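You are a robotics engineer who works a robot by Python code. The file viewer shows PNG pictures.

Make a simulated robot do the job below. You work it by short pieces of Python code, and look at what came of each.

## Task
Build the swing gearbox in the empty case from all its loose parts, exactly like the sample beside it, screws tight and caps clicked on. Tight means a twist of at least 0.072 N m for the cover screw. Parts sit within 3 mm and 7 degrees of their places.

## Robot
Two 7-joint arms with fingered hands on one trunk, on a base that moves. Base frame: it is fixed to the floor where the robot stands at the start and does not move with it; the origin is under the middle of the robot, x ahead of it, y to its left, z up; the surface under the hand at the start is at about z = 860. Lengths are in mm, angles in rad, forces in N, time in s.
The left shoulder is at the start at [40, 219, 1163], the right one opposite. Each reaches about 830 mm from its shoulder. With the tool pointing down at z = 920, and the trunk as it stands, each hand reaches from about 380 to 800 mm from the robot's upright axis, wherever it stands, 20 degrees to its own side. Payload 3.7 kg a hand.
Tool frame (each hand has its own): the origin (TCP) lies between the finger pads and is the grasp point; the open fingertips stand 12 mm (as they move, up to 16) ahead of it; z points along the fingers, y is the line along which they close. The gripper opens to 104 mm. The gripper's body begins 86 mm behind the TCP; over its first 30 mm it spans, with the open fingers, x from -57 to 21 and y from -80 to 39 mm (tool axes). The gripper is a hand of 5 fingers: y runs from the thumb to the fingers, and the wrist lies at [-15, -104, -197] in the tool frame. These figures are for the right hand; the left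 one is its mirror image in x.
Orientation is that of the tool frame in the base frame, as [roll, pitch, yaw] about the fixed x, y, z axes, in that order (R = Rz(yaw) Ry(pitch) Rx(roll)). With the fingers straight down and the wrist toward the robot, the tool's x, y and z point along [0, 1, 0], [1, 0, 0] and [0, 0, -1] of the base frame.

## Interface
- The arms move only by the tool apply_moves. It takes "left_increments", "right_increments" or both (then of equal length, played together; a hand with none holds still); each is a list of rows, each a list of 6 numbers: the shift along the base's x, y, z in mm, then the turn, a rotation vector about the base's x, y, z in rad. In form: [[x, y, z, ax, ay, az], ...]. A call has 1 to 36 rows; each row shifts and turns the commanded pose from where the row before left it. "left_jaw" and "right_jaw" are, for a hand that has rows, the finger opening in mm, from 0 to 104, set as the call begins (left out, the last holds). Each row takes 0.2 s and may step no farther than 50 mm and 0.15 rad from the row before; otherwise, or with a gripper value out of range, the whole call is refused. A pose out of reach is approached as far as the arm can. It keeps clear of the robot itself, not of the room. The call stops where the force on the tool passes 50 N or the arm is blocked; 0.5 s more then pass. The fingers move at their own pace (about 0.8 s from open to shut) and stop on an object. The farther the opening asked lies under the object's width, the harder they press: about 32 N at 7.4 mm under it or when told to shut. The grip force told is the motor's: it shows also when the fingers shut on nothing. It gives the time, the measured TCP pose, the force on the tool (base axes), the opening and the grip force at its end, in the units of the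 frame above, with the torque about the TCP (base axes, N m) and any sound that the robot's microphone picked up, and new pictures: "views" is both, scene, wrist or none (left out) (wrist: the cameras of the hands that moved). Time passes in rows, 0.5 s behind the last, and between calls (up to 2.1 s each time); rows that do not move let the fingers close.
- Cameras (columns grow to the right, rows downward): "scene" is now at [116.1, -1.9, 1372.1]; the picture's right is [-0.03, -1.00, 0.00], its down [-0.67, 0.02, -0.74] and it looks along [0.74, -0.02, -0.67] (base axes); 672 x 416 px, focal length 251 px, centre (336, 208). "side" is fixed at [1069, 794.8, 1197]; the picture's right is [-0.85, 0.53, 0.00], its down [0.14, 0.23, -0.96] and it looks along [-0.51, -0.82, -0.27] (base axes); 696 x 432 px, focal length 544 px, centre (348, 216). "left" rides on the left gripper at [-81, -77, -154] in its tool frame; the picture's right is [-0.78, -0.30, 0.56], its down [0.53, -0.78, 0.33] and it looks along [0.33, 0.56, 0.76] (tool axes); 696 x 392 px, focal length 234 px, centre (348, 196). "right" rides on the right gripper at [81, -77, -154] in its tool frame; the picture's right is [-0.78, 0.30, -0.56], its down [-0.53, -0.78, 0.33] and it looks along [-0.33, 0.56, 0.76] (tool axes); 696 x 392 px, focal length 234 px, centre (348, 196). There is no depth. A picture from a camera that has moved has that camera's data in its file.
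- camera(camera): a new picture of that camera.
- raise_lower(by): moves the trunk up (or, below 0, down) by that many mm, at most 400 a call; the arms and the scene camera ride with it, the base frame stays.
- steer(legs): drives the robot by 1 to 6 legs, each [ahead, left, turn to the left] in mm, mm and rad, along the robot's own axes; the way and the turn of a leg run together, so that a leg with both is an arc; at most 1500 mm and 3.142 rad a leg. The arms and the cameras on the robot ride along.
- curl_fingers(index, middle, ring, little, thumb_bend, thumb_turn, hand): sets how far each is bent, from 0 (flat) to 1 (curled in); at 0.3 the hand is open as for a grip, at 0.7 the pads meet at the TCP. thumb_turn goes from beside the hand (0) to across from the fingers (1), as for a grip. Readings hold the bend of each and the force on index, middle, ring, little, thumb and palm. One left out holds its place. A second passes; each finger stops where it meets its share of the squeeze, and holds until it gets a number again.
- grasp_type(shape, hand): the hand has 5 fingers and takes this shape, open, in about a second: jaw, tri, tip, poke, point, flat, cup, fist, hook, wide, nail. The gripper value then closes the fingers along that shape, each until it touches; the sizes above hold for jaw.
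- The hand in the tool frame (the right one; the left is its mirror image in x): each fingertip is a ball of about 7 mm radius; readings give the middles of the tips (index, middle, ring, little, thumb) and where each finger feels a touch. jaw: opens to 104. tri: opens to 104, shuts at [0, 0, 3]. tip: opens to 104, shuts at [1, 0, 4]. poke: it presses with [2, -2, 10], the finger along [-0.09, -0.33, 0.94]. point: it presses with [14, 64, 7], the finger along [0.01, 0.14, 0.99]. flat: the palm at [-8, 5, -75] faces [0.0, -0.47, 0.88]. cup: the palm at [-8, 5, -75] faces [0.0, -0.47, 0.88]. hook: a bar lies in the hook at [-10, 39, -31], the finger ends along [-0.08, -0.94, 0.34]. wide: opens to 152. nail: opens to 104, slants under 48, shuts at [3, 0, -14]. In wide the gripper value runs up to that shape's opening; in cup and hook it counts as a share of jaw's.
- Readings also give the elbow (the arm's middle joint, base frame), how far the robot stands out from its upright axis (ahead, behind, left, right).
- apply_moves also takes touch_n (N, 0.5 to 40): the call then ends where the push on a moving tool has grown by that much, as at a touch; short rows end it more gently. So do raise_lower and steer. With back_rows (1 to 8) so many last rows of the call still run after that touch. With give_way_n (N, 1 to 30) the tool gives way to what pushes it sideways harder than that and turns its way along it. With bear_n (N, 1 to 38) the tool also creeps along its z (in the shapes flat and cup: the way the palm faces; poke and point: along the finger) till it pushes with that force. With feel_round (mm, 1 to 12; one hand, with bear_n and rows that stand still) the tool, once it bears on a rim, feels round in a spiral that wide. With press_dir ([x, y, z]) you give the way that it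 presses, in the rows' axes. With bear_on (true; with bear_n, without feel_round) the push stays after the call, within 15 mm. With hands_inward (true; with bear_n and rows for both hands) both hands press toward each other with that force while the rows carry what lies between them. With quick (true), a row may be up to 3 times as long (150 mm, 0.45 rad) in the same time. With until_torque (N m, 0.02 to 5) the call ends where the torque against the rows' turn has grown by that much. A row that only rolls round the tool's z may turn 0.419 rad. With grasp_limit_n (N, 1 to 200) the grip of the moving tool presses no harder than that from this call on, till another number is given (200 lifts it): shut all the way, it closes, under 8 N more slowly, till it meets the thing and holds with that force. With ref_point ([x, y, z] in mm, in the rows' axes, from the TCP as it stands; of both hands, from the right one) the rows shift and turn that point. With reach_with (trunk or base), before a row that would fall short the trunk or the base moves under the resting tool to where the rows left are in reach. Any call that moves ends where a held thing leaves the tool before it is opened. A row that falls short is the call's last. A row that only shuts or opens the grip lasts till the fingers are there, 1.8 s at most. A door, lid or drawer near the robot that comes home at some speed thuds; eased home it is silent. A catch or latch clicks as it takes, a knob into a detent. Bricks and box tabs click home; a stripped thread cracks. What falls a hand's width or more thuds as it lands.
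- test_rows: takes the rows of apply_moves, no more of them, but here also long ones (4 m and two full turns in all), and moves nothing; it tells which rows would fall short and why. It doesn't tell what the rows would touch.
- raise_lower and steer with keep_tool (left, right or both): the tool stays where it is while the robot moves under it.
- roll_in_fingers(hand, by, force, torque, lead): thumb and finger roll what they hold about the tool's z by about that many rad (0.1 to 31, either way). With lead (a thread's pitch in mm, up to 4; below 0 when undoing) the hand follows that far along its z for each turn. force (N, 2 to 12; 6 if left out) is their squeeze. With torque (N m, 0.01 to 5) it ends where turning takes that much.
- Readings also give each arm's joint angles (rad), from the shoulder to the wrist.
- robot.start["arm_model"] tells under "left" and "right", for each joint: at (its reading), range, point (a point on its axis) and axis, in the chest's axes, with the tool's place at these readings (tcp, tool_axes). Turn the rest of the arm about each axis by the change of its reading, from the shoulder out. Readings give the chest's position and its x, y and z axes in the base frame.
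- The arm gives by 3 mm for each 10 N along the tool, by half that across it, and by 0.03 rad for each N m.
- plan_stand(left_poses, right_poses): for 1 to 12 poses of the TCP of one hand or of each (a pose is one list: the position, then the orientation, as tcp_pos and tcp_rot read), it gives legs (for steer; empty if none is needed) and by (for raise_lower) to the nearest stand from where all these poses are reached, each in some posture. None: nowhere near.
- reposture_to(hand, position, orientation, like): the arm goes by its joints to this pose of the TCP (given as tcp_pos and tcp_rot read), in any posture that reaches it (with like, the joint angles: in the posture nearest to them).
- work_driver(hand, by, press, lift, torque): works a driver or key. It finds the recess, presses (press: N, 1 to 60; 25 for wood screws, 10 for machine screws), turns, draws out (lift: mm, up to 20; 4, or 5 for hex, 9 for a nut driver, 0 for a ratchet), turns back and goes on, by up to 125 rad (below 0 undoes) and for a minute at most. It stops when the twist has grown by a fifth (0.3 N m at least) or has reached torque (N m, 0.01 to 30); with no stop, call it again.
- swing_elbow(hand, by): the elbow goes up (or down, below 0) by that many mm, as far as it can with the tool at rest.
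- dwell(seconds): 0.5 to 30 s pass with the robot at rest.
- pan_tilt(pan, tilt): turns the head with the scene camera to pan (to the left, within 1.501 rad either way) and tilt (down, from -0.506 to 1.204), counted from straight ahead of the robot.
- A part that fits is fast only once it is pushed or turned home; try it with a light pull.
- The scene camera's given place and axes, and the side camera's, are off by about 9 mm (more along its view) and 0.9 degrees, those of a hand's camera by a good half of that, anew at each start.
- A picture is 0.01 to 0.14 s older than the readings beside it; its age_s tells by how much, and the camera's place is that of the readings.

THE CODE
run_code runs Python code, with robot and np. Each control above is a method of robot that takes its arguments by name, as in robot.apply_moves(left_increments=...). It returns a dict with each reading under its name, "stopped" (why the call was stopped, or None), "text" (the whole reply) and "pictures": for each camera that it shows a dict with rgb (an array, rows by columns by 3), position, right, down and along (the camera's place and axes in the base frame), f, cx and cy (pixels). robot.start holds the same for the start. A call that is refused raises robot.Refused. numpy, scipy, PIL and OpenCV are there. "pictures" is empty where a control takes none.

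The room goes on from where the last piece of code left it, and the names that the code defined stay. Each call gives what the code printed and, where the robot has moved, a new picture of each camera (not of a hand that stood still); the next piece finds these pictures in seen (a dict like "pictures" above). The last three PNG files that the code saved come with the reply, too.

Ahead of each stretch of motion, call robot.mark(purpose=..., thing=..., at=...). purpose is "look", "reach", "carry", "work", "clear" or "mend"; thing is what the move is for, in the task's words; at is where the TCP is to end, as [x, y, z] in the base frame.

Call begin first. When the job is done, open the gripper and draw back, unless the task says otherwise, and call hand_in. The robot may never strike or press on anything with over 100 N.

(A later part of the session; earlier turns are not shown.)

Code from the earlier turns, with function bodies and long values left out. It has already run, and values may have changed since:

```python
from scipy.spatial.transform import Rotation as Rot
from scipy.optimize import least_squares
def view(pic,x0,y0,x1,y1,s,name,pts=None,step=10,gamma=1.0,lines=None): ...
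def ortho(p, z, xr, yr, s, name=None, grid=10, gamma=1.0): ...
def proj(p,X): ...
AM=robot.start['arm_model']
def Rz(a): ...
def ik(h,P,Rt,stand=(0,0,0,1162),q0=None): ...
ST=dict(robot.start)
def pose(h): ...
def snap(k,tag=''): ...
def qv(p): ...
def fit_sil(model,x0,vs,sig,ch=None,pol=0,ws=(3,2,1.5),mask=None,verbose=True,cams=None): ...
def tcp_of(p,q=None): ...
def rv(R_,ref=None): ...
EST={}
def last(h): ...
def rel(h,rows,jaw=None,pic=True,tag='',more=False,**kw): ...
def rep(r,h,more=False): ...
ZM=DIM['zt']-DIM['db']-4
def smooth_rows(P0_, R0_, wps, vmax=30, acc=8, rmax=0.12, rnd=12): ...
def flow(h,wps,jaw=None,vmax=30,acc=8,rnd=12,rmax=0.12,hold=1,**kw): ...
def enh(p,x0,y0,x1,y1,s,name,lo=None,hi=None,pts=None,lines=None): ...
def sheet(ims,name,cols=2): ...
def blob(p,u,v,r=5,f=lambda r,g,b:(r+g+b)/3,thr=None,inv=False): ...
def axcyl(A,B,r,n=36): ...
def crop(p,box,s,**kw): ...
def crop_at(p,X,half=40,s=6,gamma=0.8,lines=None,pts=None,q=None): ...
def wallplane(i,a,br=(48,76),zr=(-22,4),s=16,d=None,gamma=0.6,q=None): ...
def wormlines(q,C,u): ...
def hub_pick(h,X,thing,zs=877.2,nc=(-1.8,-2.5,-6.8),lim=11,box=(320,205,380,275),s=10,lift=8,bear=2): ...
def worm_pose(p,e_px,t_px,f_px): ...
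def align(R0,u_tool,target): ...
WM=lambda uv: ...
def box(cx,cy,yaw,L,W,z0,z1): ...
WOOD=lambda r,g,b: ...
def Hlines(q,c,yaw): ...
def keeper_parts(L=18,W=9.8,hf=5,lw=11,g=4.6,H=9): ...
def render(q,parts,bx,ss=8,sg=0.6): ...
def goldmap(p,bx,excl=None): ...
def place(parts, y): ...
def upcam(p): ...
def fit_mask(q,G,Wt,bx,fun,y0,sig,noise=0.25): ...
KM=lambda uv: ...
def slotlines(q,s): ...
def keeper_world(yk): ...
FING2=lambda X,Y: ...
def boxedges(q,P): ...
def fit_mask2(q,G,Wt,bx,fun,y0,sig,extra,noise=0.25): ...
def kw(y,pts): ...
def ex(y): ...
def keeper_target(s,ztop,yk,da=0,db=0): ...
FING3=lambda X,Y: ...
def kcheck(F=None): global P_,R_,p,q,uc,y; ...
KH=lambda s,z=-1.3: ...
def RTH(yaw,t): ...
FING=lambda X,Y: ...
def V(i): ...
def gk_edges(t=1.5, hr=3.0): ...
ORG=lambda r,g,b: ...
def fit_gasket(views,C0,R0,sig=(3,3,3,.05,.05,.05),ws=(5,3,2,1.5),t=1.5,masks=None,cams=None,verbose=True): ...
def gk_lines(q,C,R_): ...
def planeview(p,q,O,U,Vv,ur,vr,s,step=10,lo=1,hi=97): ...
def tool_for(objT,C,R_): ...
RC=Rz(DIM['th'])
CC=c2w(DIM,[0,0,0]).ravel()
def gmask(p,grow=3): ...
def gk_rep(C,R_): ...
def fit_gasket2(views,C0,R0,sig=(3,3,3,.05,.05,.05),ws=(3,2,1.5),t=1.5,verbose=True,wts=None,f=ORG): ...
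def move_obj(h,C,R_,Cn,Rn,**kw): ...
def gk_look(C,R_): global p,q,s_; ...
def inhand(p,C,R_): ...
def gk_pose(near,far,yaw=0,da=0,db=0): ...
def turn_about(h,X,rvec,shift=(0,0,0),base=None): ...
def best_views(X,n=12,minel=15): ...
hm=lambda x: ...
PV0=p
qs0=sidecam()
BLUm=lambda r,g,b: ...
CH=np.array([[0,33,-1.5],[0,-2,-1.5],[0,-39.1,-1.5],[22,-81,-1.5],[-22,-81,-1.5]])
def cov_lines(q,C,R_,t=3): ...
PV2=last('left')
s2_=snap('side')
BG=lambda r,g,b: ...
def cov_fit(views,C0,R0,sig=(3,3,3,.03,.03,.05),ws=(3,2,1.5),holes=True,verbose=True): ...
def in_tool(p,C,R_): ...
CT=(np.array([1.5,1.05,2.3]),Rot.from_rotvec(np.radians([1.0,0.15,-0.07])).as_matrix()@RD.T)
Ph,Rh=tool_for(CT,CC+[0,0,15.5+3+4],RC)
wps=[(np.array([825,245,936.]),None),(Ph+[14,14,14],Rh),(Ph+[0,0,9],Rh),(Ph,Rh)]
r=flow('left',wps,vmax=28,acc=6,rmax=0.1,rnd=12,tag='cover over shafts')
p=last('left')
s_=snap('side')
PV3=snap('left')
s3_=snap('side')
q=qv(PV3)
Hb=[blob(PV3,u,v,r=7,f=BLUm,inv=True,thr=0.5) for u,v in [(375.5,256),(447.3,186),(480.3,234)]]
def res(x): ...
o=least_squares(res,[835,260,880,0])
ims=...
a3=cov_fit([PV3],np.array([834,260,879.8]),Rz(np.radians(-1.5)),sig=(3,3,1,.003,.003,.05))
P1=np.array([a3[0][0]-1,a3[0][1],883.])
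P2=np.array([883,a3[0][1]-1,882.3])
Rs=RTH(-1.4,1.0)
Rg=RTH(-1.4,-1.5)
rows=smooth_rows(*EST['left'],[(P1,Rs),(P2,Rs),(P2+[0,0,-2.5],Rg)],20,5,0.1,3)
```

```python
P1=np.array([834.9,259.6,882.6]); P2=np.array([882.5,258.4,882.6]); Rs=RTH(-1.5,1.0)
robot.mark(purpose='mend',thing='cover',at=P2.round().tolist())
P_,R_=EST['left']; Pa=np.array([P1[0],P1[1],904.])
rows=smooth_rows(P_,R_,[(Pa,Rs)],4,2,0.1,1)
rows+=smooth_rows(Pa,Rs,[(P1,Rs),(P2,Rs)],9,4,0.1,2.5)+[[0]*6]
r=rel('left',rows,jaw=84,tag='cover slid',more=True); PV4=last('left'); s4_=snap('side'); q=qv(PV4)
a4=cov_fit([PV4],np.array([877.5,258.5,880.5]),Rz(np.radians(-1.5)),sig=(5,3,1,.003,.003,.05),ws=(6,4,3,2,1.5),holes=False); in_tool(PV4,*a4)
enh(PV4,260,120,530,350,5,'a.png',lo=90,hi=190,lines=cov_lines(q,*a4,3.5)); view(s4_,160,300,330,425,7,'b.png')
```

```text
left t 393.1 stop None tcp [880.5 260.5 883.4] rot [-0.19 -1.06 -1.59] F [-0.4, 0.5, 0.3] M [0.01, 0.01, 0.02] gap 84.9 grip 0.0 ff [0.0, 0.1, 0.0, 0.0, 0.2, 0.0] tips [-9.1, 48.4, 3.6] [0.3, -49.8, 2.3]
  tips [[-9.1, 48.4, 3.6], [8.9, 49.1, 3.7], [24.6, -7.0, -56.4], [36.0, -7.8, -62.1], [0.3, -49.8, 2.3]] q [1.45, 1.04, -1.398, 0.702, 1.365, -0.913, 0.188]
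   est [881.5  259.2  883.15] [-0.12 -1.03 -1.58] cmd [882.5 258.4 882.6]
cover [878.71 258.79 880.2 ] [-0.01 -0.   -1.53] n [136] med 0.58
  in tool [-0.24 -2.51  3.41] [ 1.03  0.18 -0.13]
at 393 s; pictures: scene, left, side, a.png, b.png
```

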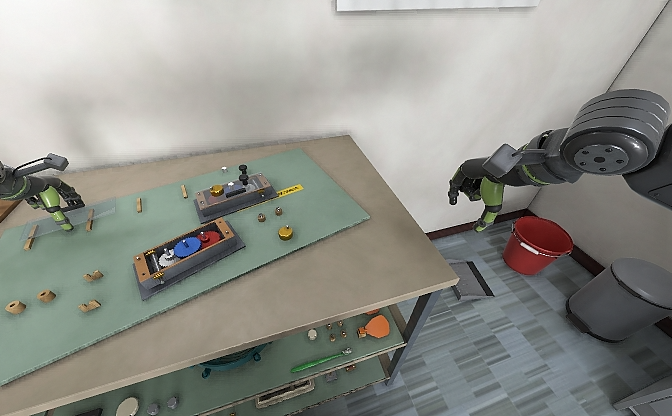

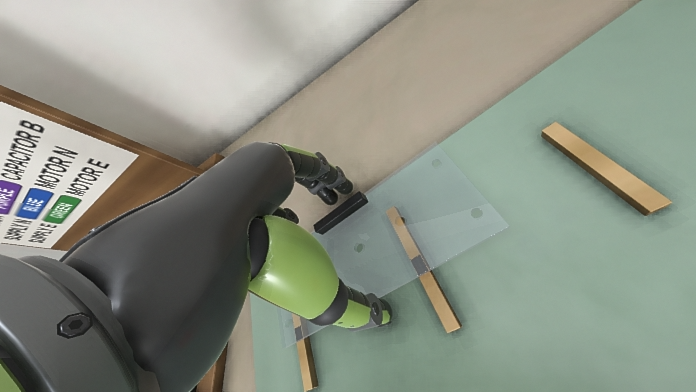

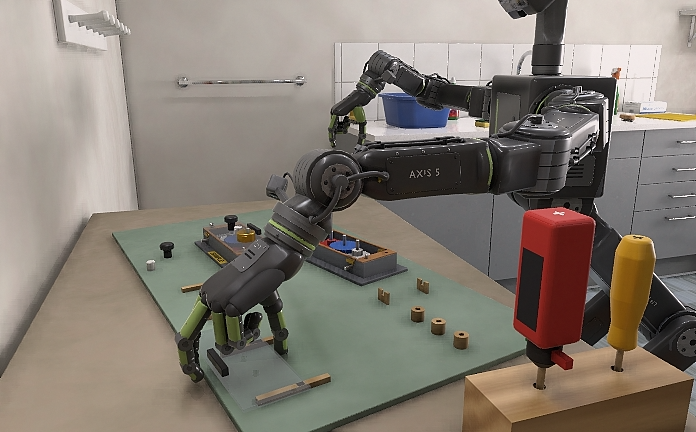

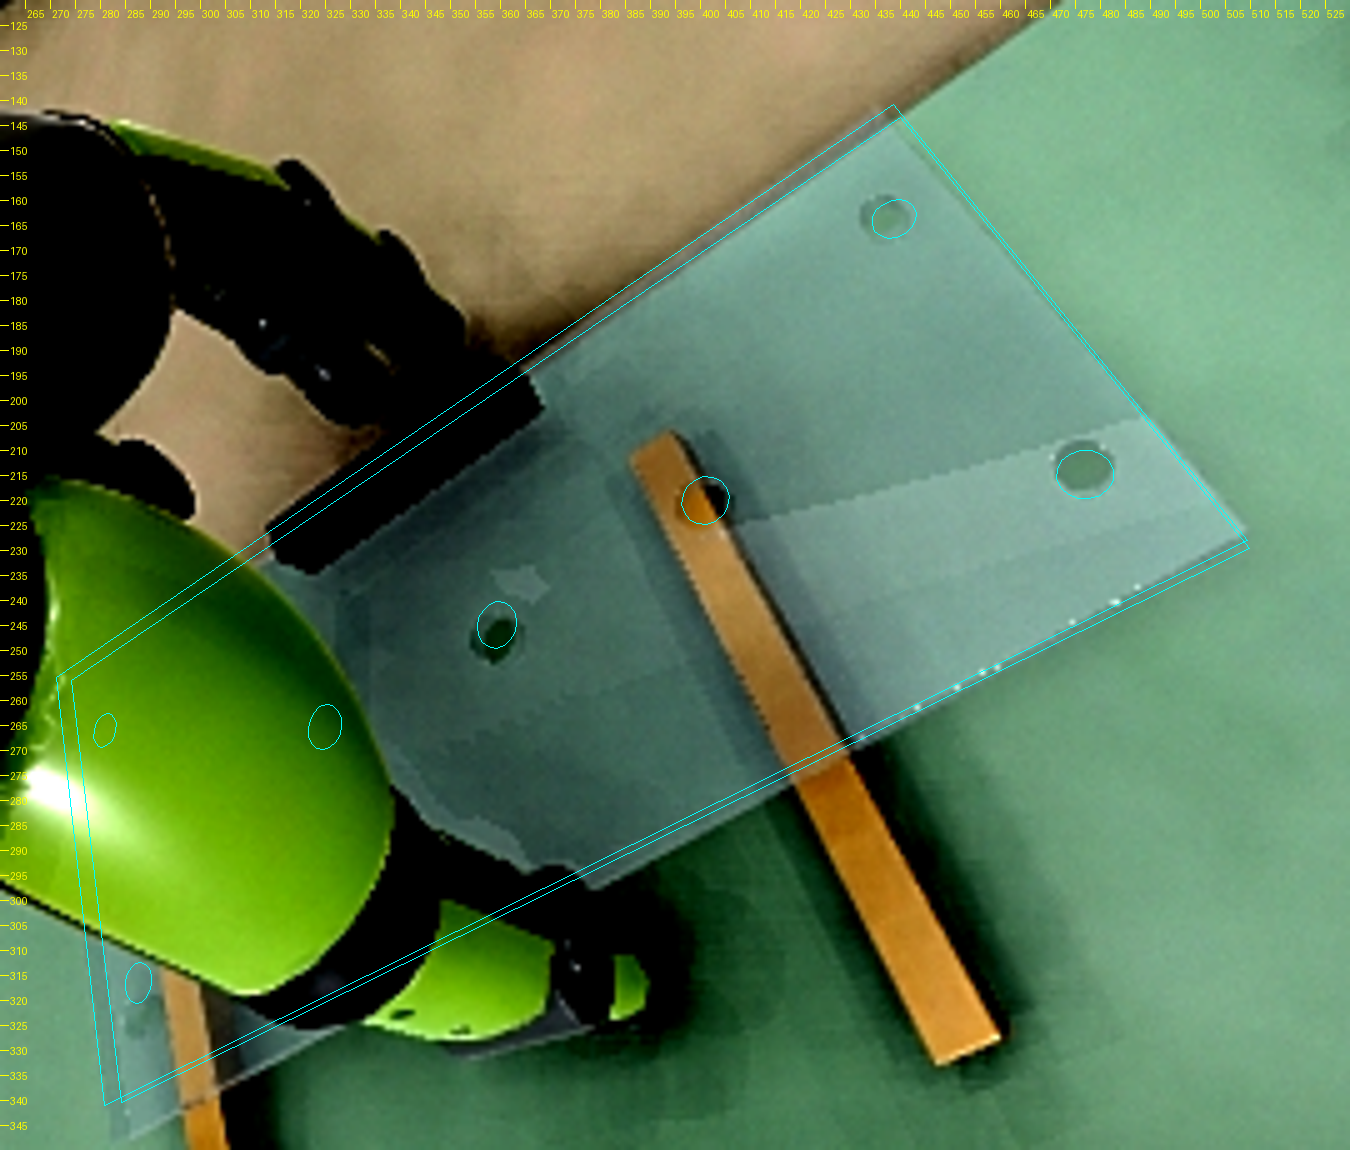

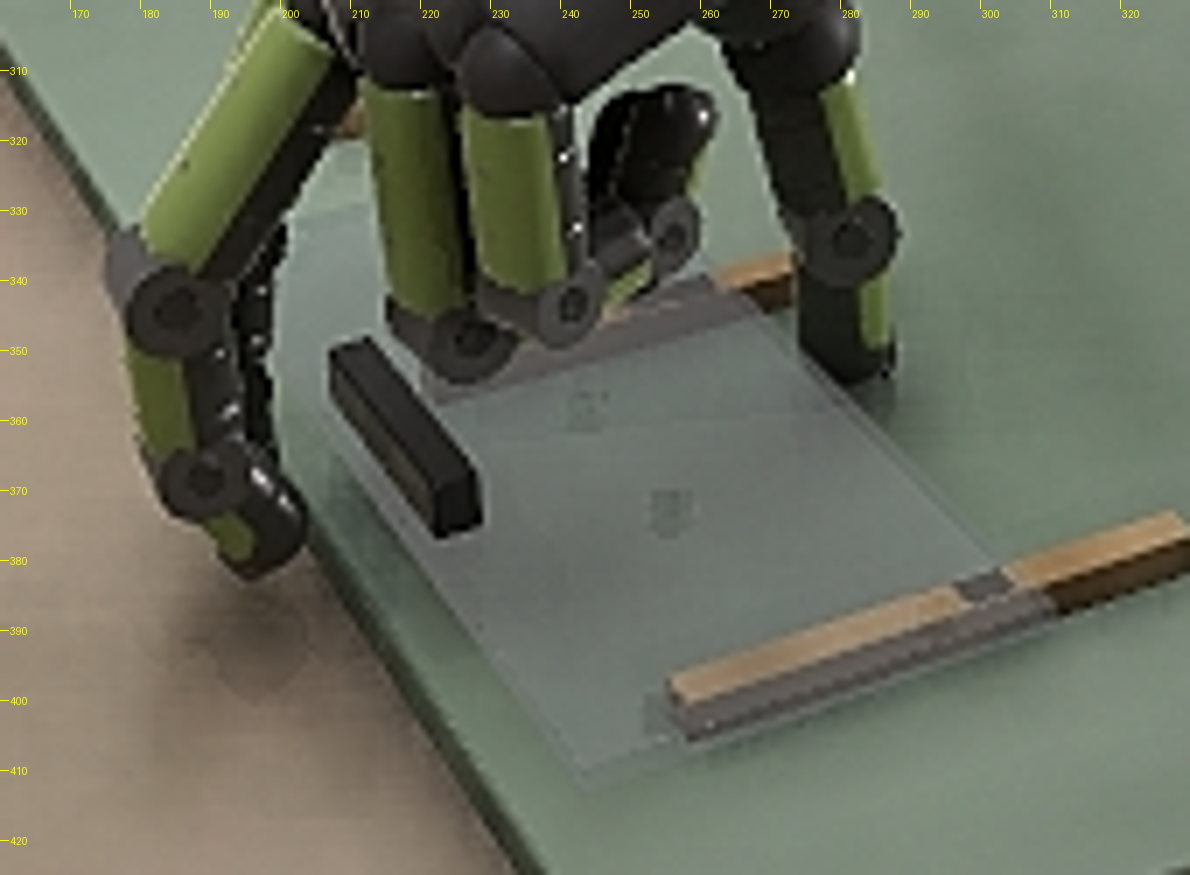

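```python
def cov_pts(p,obs,C0,R0,sig=(5,5,1,.003,.003,.1)):
    q=qv(p); pl=lambda x:(C0+x[:3],Rot.from_rotvec(x[3:6]).as_matrix()@R0)
    def res(x):
        C,R_=pl(x); return np.r_[((proj(q,np.array([o[0] for o in obs])@R_.T+C)-[o[1] for o in obs])/0.5).ravel(),x/np.array(sig)]
    o=least_squares(res,np.zeros(6),x_scale=[1,1,1,.005,.005,.005]); C,R_=pl(o.x); print('pts',C,np.degrees(Rot.from_matrix(R_).as_euler('xyz')),(o.fun[:-6]*.5).round(1)); return C,R_
a4=cov_pts(PV4,[([22,-81,-1],(436.8,163)),([-22,-81,-1],(477,212.7)),([0,-2,-1],(357.5,247.5)),([-37,90,-1.5],(283.5,348))],np.array([876,258.5,880.3]),Rz(0))
Rg=RTH(0.3,-1.7)
Pg=np.array([883.5,259.3,881.0]); robot.mark(purpose='mend',thing='cover',at=Pg.round().tolist())
r=flow('left',[(Pg,Rg)],vmax=3,acc=1.5,rmax=0.03,rnd=1,hold=0,pic=False)
r=rel('left',[[0,0,-0.7]]*5,touch_n=2.5,tag='cover low2',more=True); PV5=last('left'); s5_=snap('side'); view(s5_,160,300,330,425,7,'b.png'); view(PV5,260,120,530,350,5,'a.png')
```

```text
pts [876.44 259.09 881.31] [-0.06 -0.02  0.37] [-0.4 -0.1 -0.2  0.3  1.2 -0.3 -0.4  0.1]
rows 3
left t 394.1 stop None tcp [884.8 259.5 881.1] rot [-0.    1.7   0.13] F [-0.2, 1.3, -0.2] M [0.0, -0.02, 0.01] gap 84.9 grip 0.0 ff [0.0, 0.0, 0.0, 0.0, 0.1, 0.0] tips [-9.1, 48.4, 3.6] [0.3, -49.8, 2.3]
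   est [884.15 259.4  881.05] [-0.    1.7   0.21] cmd [883.5 259.3 881. ]
left t 395.3 stop None tcp [882.8 259.3 877.1] rot [-0.    1.7   0.13] F [0.1, -0.6, 0.2] M [0.0, 0.03, -0.03] gap 84.9 grip 0.0 ff [0.1, 0.1, 0.0, 0.0, 1.1, 0.0] tips [-9.1, 48.4, 3.6] [0.3, -49.8, 2.3]
  tips [[-9.1, 48.4, 3.6], [8.9, 49.1, 3.7], [24.6, -7.0, -56.4], [36.0, -7.8, -62.1], [0.3, -49.8, 2.3]] q [1.463, 0.962, -1.391, 0.564, 1.375, -0.953, 0.147]
  extra {'left_touch': [None, None, None, None, [-0.9, -50.9, 9.8]]}
   est [883.46 258.87 878.01] [-0.    1.67  0.18] cmd [884.15 259.4  877.55]
at 395 s; pictures: scene, left, side, b.png, a.png
```

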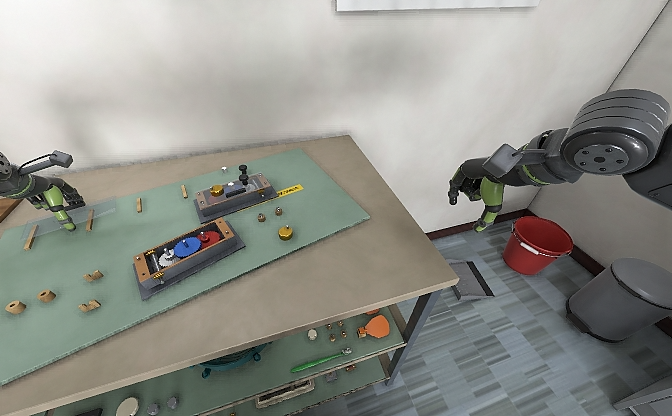

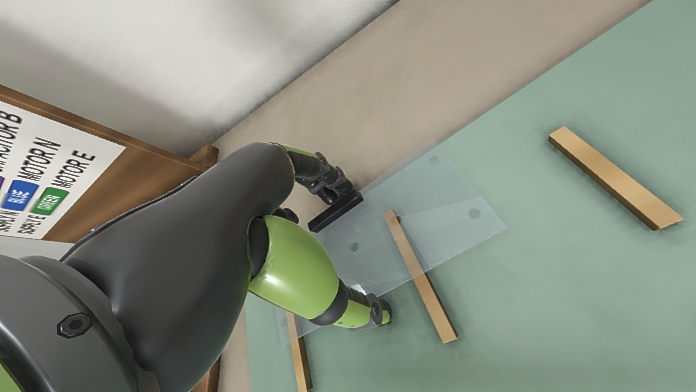

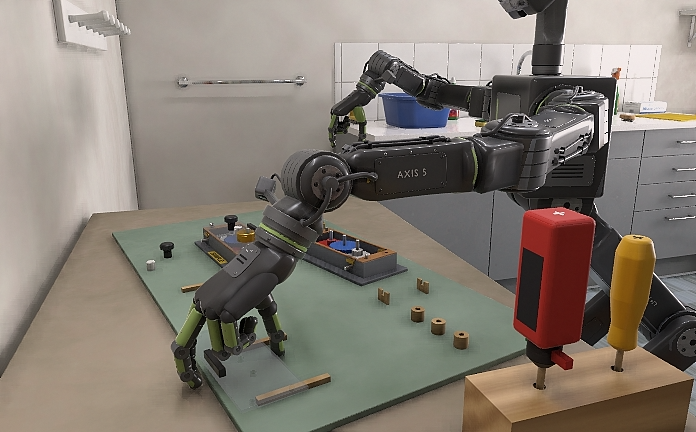

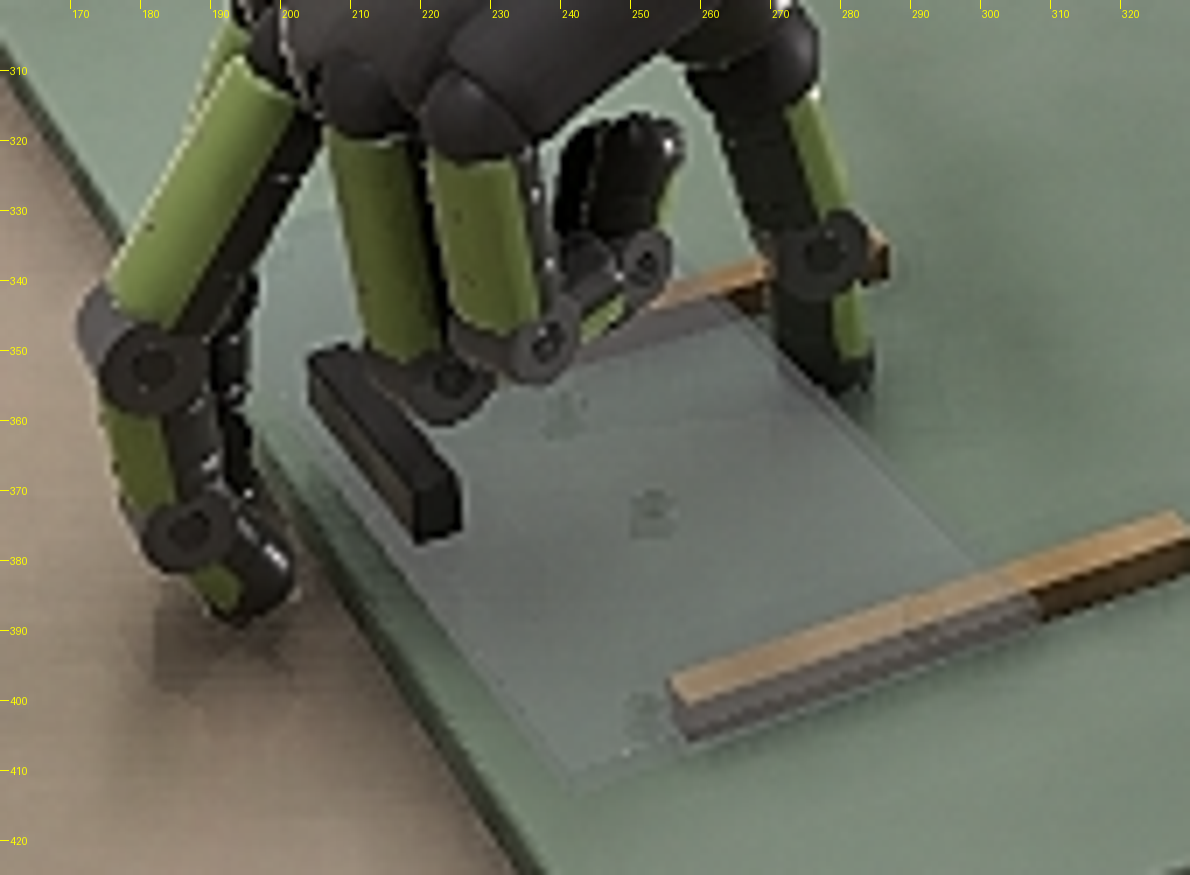

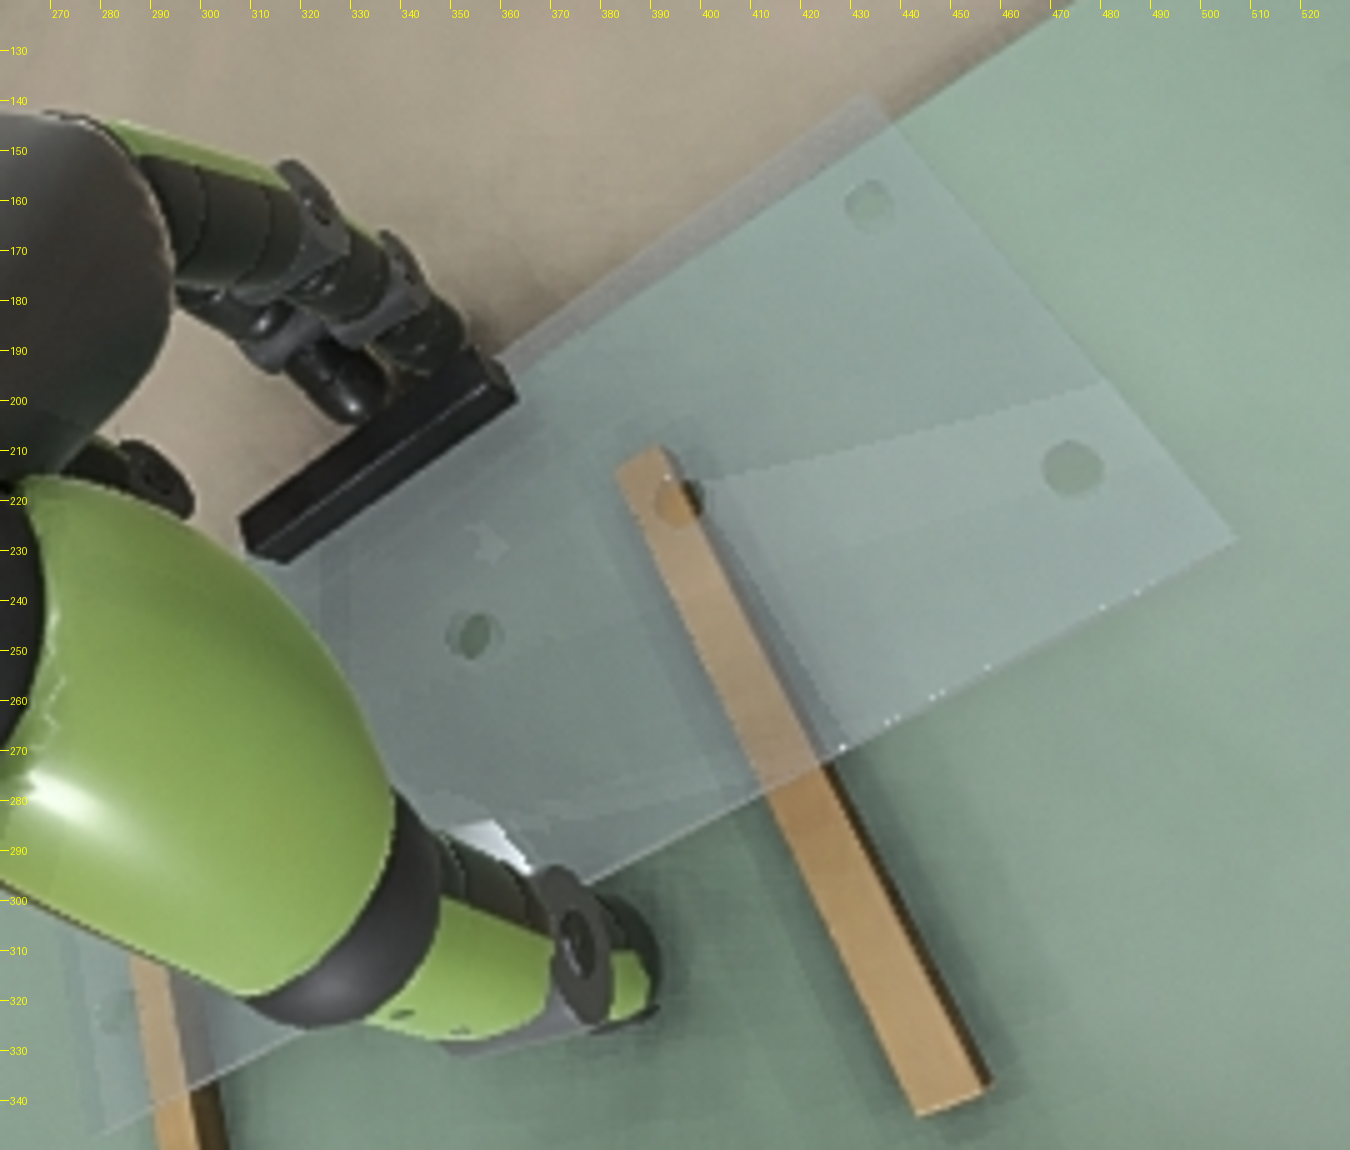

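```python
P_,R_=EST['left']; Xt=P_+R_@[0,-50,9.8]
w=turn_about('left',Xt,[0,-np.radians(1.1),0],[0.8,0,0.2]); print(w[0]-P_,rv(w[1]))
rows=smooth_rows(P_,R_,[w],3,2,0.02,1)+[[0]*6]*5
r=rel('left',rows,jaw=0,grasp_limit_n=17,tag='cover shut2',more=True); PV6=last('left'); s6_=snap('side'); view(s6_,160,300,330,425,7,'b.png'); view(PV6,260,120,530,350,5,'a.png')
```

```text
[0.63 0.   1.16] [-0.    0.57  0.18]
left t 397.2 stop None tcp [885.5 257.8 880.4] rot [0.11 0.55 0.01] F [5.6, -0.2, 2.4] M [0.01, 0.02, -0.04] gap 57.9 grip 16.8 ff [13.5, 6.6, 0.1, 0.0, 16.3, 0.0] tips [-10.1, 37.1, 3.8] [2.2, -39.1, 3.2]
  tips [[-10.1, 37.1, 3.8], [8.6, 34.3, 3.9], [24.5, -7.2, -63.0], [36.4, -7.5, -68.4], [2.2, -39.1, 3.2]] q [1.463, 0.983, -1.395, 0.606, 1.361, -0.939, 0.173]
  extra {'left_mean force': [1.94, 0.13, 2.17], 'left_touch': [[-10.1, 38.9, -10.0], [5.4, 33.9, 10.3], None, None, [0.6, -35.8, 1.1]], 'right_mean force': [-0.02, -0.05, -0.25]}
   est [884.09 258.87 879.17] [-0.    0.57  0.18] cmd [884.09 258.87 879.17]
at 397 s; pictures: scene, left, side, b.png, a.png
```

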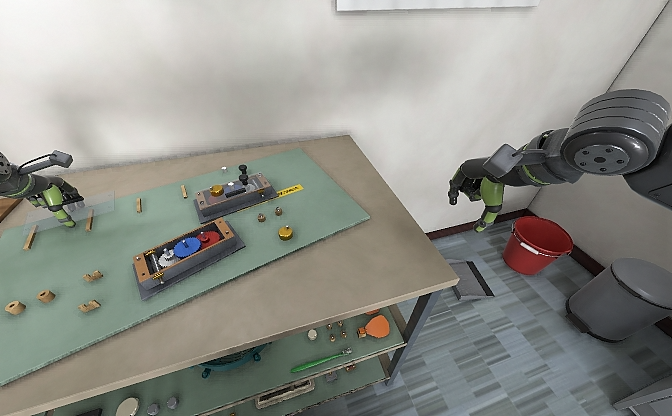

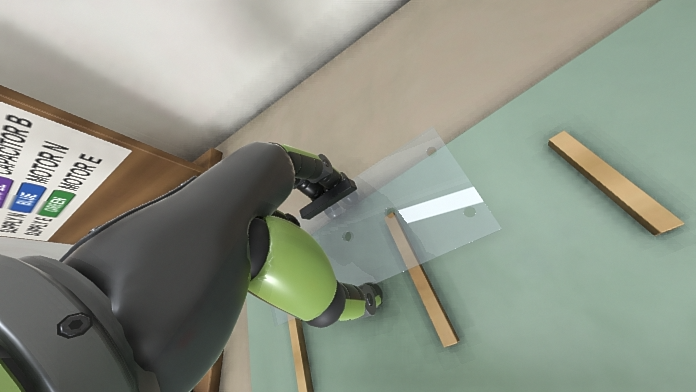

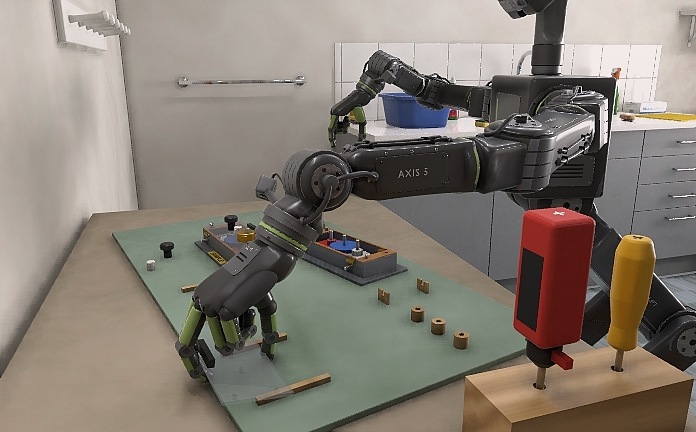

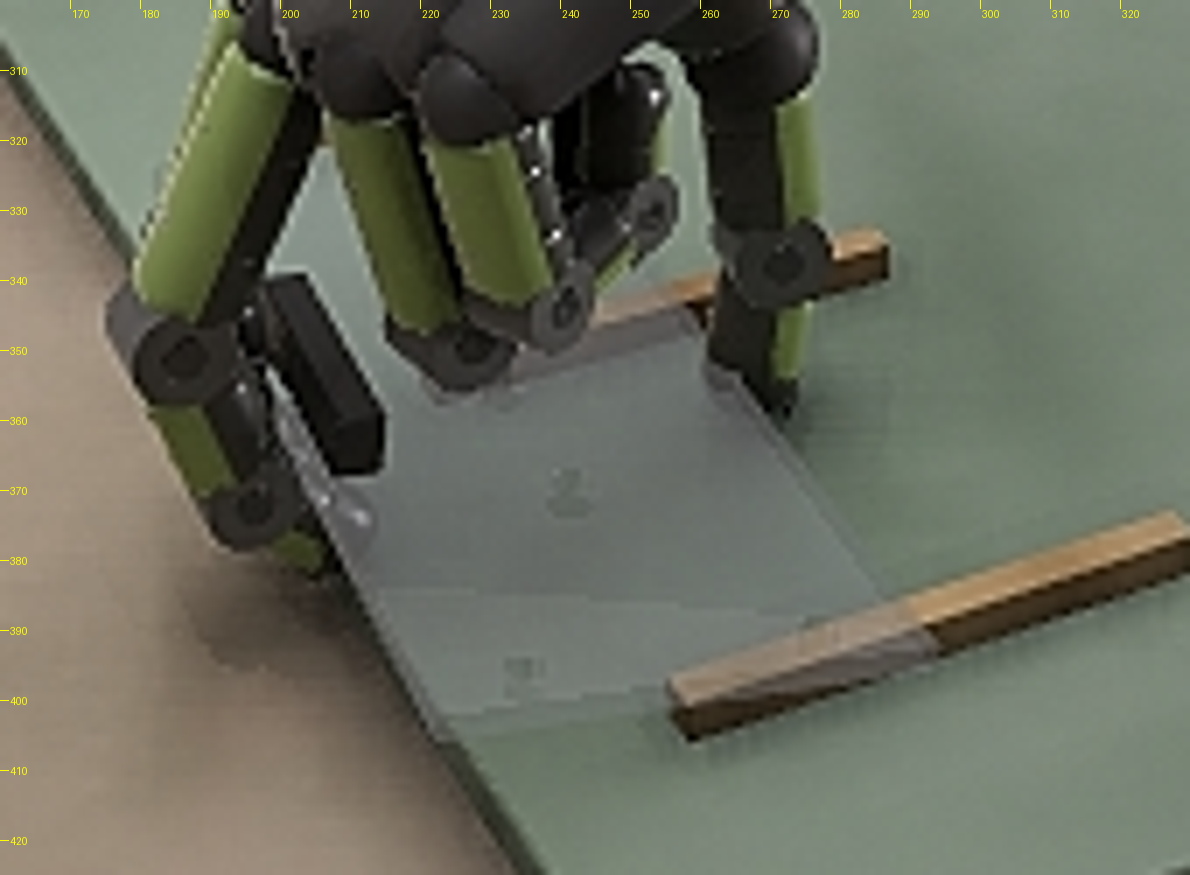

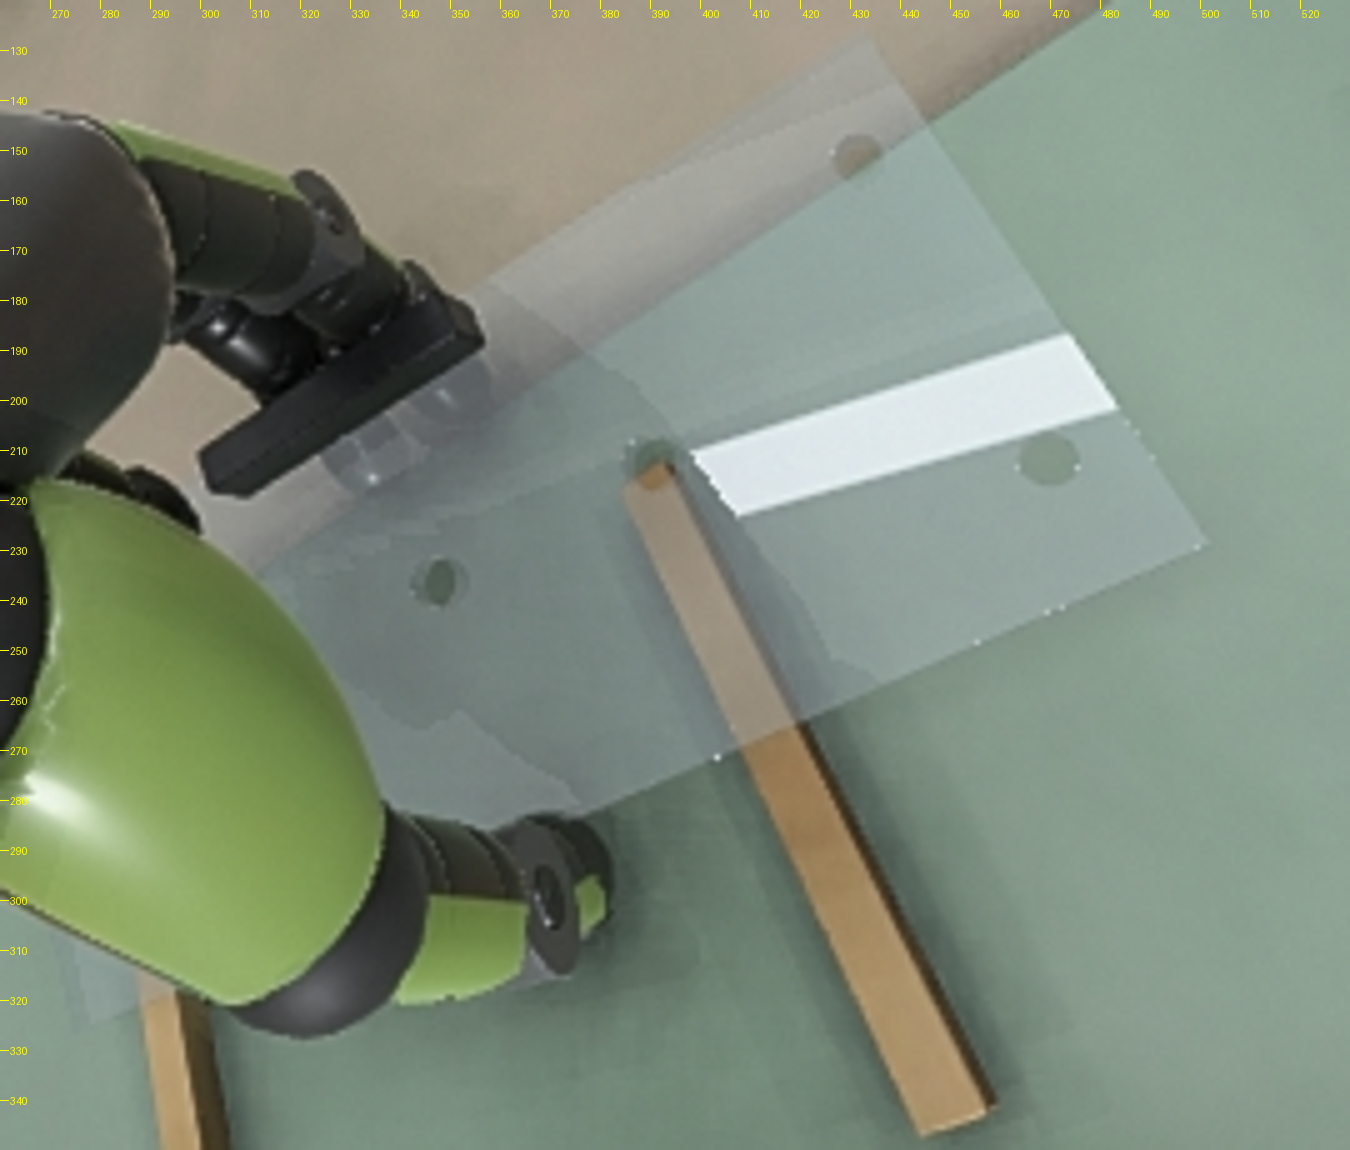

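```python
vs=[PV0,PV2,PV3,PV4,PV5,s5_]; cams=[qv(v) for v in vs[:-1]]+[qs0]
for v,c in zip(vs,cams):
    x=fit_sil(lambda x:box(x[0],x[1],x[2],x[3],x[4],ZM,x[5]),[849,117.5,-0.0,66,8,876.4],[v],[3,3,.03,5,.3,2],cams=[c],ch=lambda r,g,b:128+2*(r-g),ws=(4,3,2,1.5),pol=-1)
ims=[crop_at(v,np.array([880,117.5,873.]),16,14,q=c) for v,c in ((PV5,cams[4]),(s5_,qs0))]+[crop_at(s5_,np.array([892,335,873.]),16,14,q=qs0),crop_at(s3_,np.array([800,350,878.]),16,14,q=qs0),crop_at(s2_,np.array([884,352,903.]),16,14,q=qs0),crop_at(PV5,np.array([842,350,879.]),16,14)]
sheet(ims,'a.png',3)
for X in ([892,335,873.],[800,350,878.],[884,352,903.]):
    X=np.array(X); print(np.linalg.norm(proj(qs0,X+[0,0,1])-proj(qs0,X)))
X=np.array([842,350,879.]); print(proj(cams[4],X+[0,0,1])-proj(cams[4],X))
```

```text
[845.29 117.74   0.    59.98   7.99 876.48] n 116 med px 0.09
[848.12 119.5   -0.02  64.75   8.   876.38] n 138 med px 0.27
[847.65 118.38  -0.02  64.12   7.91 876.17] n 128 med px 0.24
[847.34 118.29  -0.02  63.68   8.01 876.54] n 204 med px 0.4
[847.2  118.28  -0.02  63.5    8.01 876.51] n 217 med px 0.38
[849.12 121.59  -0.01  70.1    8.01 875.24] n 26 med px 0.31
0.8676042609623248
0.8282055784504502
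0.9069221960916172
[[-1.    0.23]]
at 397 s; pictures: a.png
```

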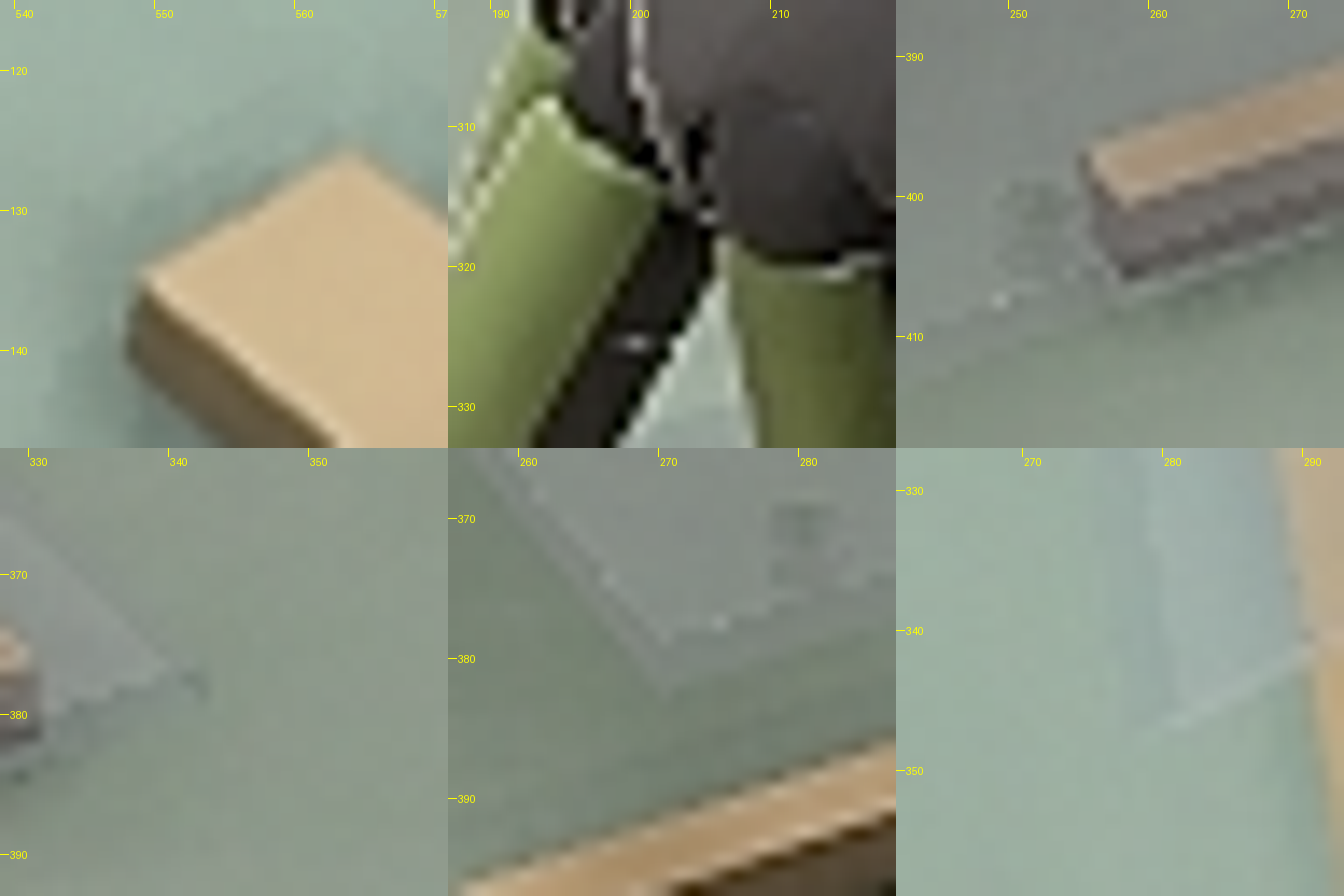

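```python
EST['left']=tcp_of(PV6); print(EST['left'][0])
robot.mark(purpose='mend',thing='cover',at=[878,258,880])
r=rel('left',[[0,0,1.6],[-2.5,0,0.4],[-3.5,0,0],[-2,0,0]],pic=False)
r=rel('left',[[0,0,0]]*3,jaw=84,tag='cover let down',more=True); PV7=last('left'); s7_=snap('side'); view(s7_,160,300,330,425,7,'b.png'); view(PV7,260,120,530,350,5,'a.png')
```

```text
[884.95 256.99 880.6 ]
left t 398.3 stop None tcp [881.5 259.5 880.5] rot [ 0.06 -0.03  0.07] F [11.6, -1.0, -0.3] M [-0.04, 0.04, -0.14] gap 60.8 grip 17.3 ff [14.6, 10.7, 0.1, 0.0, 16.4, 0.0] tips [-8.6, 37.1, 3.7] [0.1, -39.4, 3.4]
  extra {'left_touch': [[-10.1, 38.6, -10.2], [6.2, 38.7, 12.0], None, None, [-0.3, -35.4, 1.7]]}
   est [876.95 256.99 882.6 ] [0.11 0.64 0.08] cmd [876.95 256.99 882.6 ]
left t 400.2 stop None tcp [878.8 258.3 881.6] rot [0.06 0.09 0.07] F [0.7, -0.7, 0.8] M [-0.05, -0.01, -0.03] gap 83.7 grip 0.1 ff [0.0, 0.0, 0.0, 0.0, 0.0, 0.0] tips [-8.6, 49.1, 3.8] [0.6, -51.0, 2.7]
  tips [[-8.6, 49.1, 3.8], [8.9, 48.6, 4.2], [25.0, -7.4, -56.1], [37.2, -8.7, -62.9], [0.6, -51.0, 2.7]] q [1.454, 1.037, -1.401, 0.716, 1.332, -0.937, 0.244]
  extra {'left_mean force': [2.13, -0.1, -0.72], 'right_mean force': [-0.19, 0.06, 0.17]}
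   est [878.17 257.15 882.17] [0.08 0.29 0.09] cmd [876.95 256.99 882.6 ]
at 400 s; pictures: scene, left, side, b.png, a.png
```

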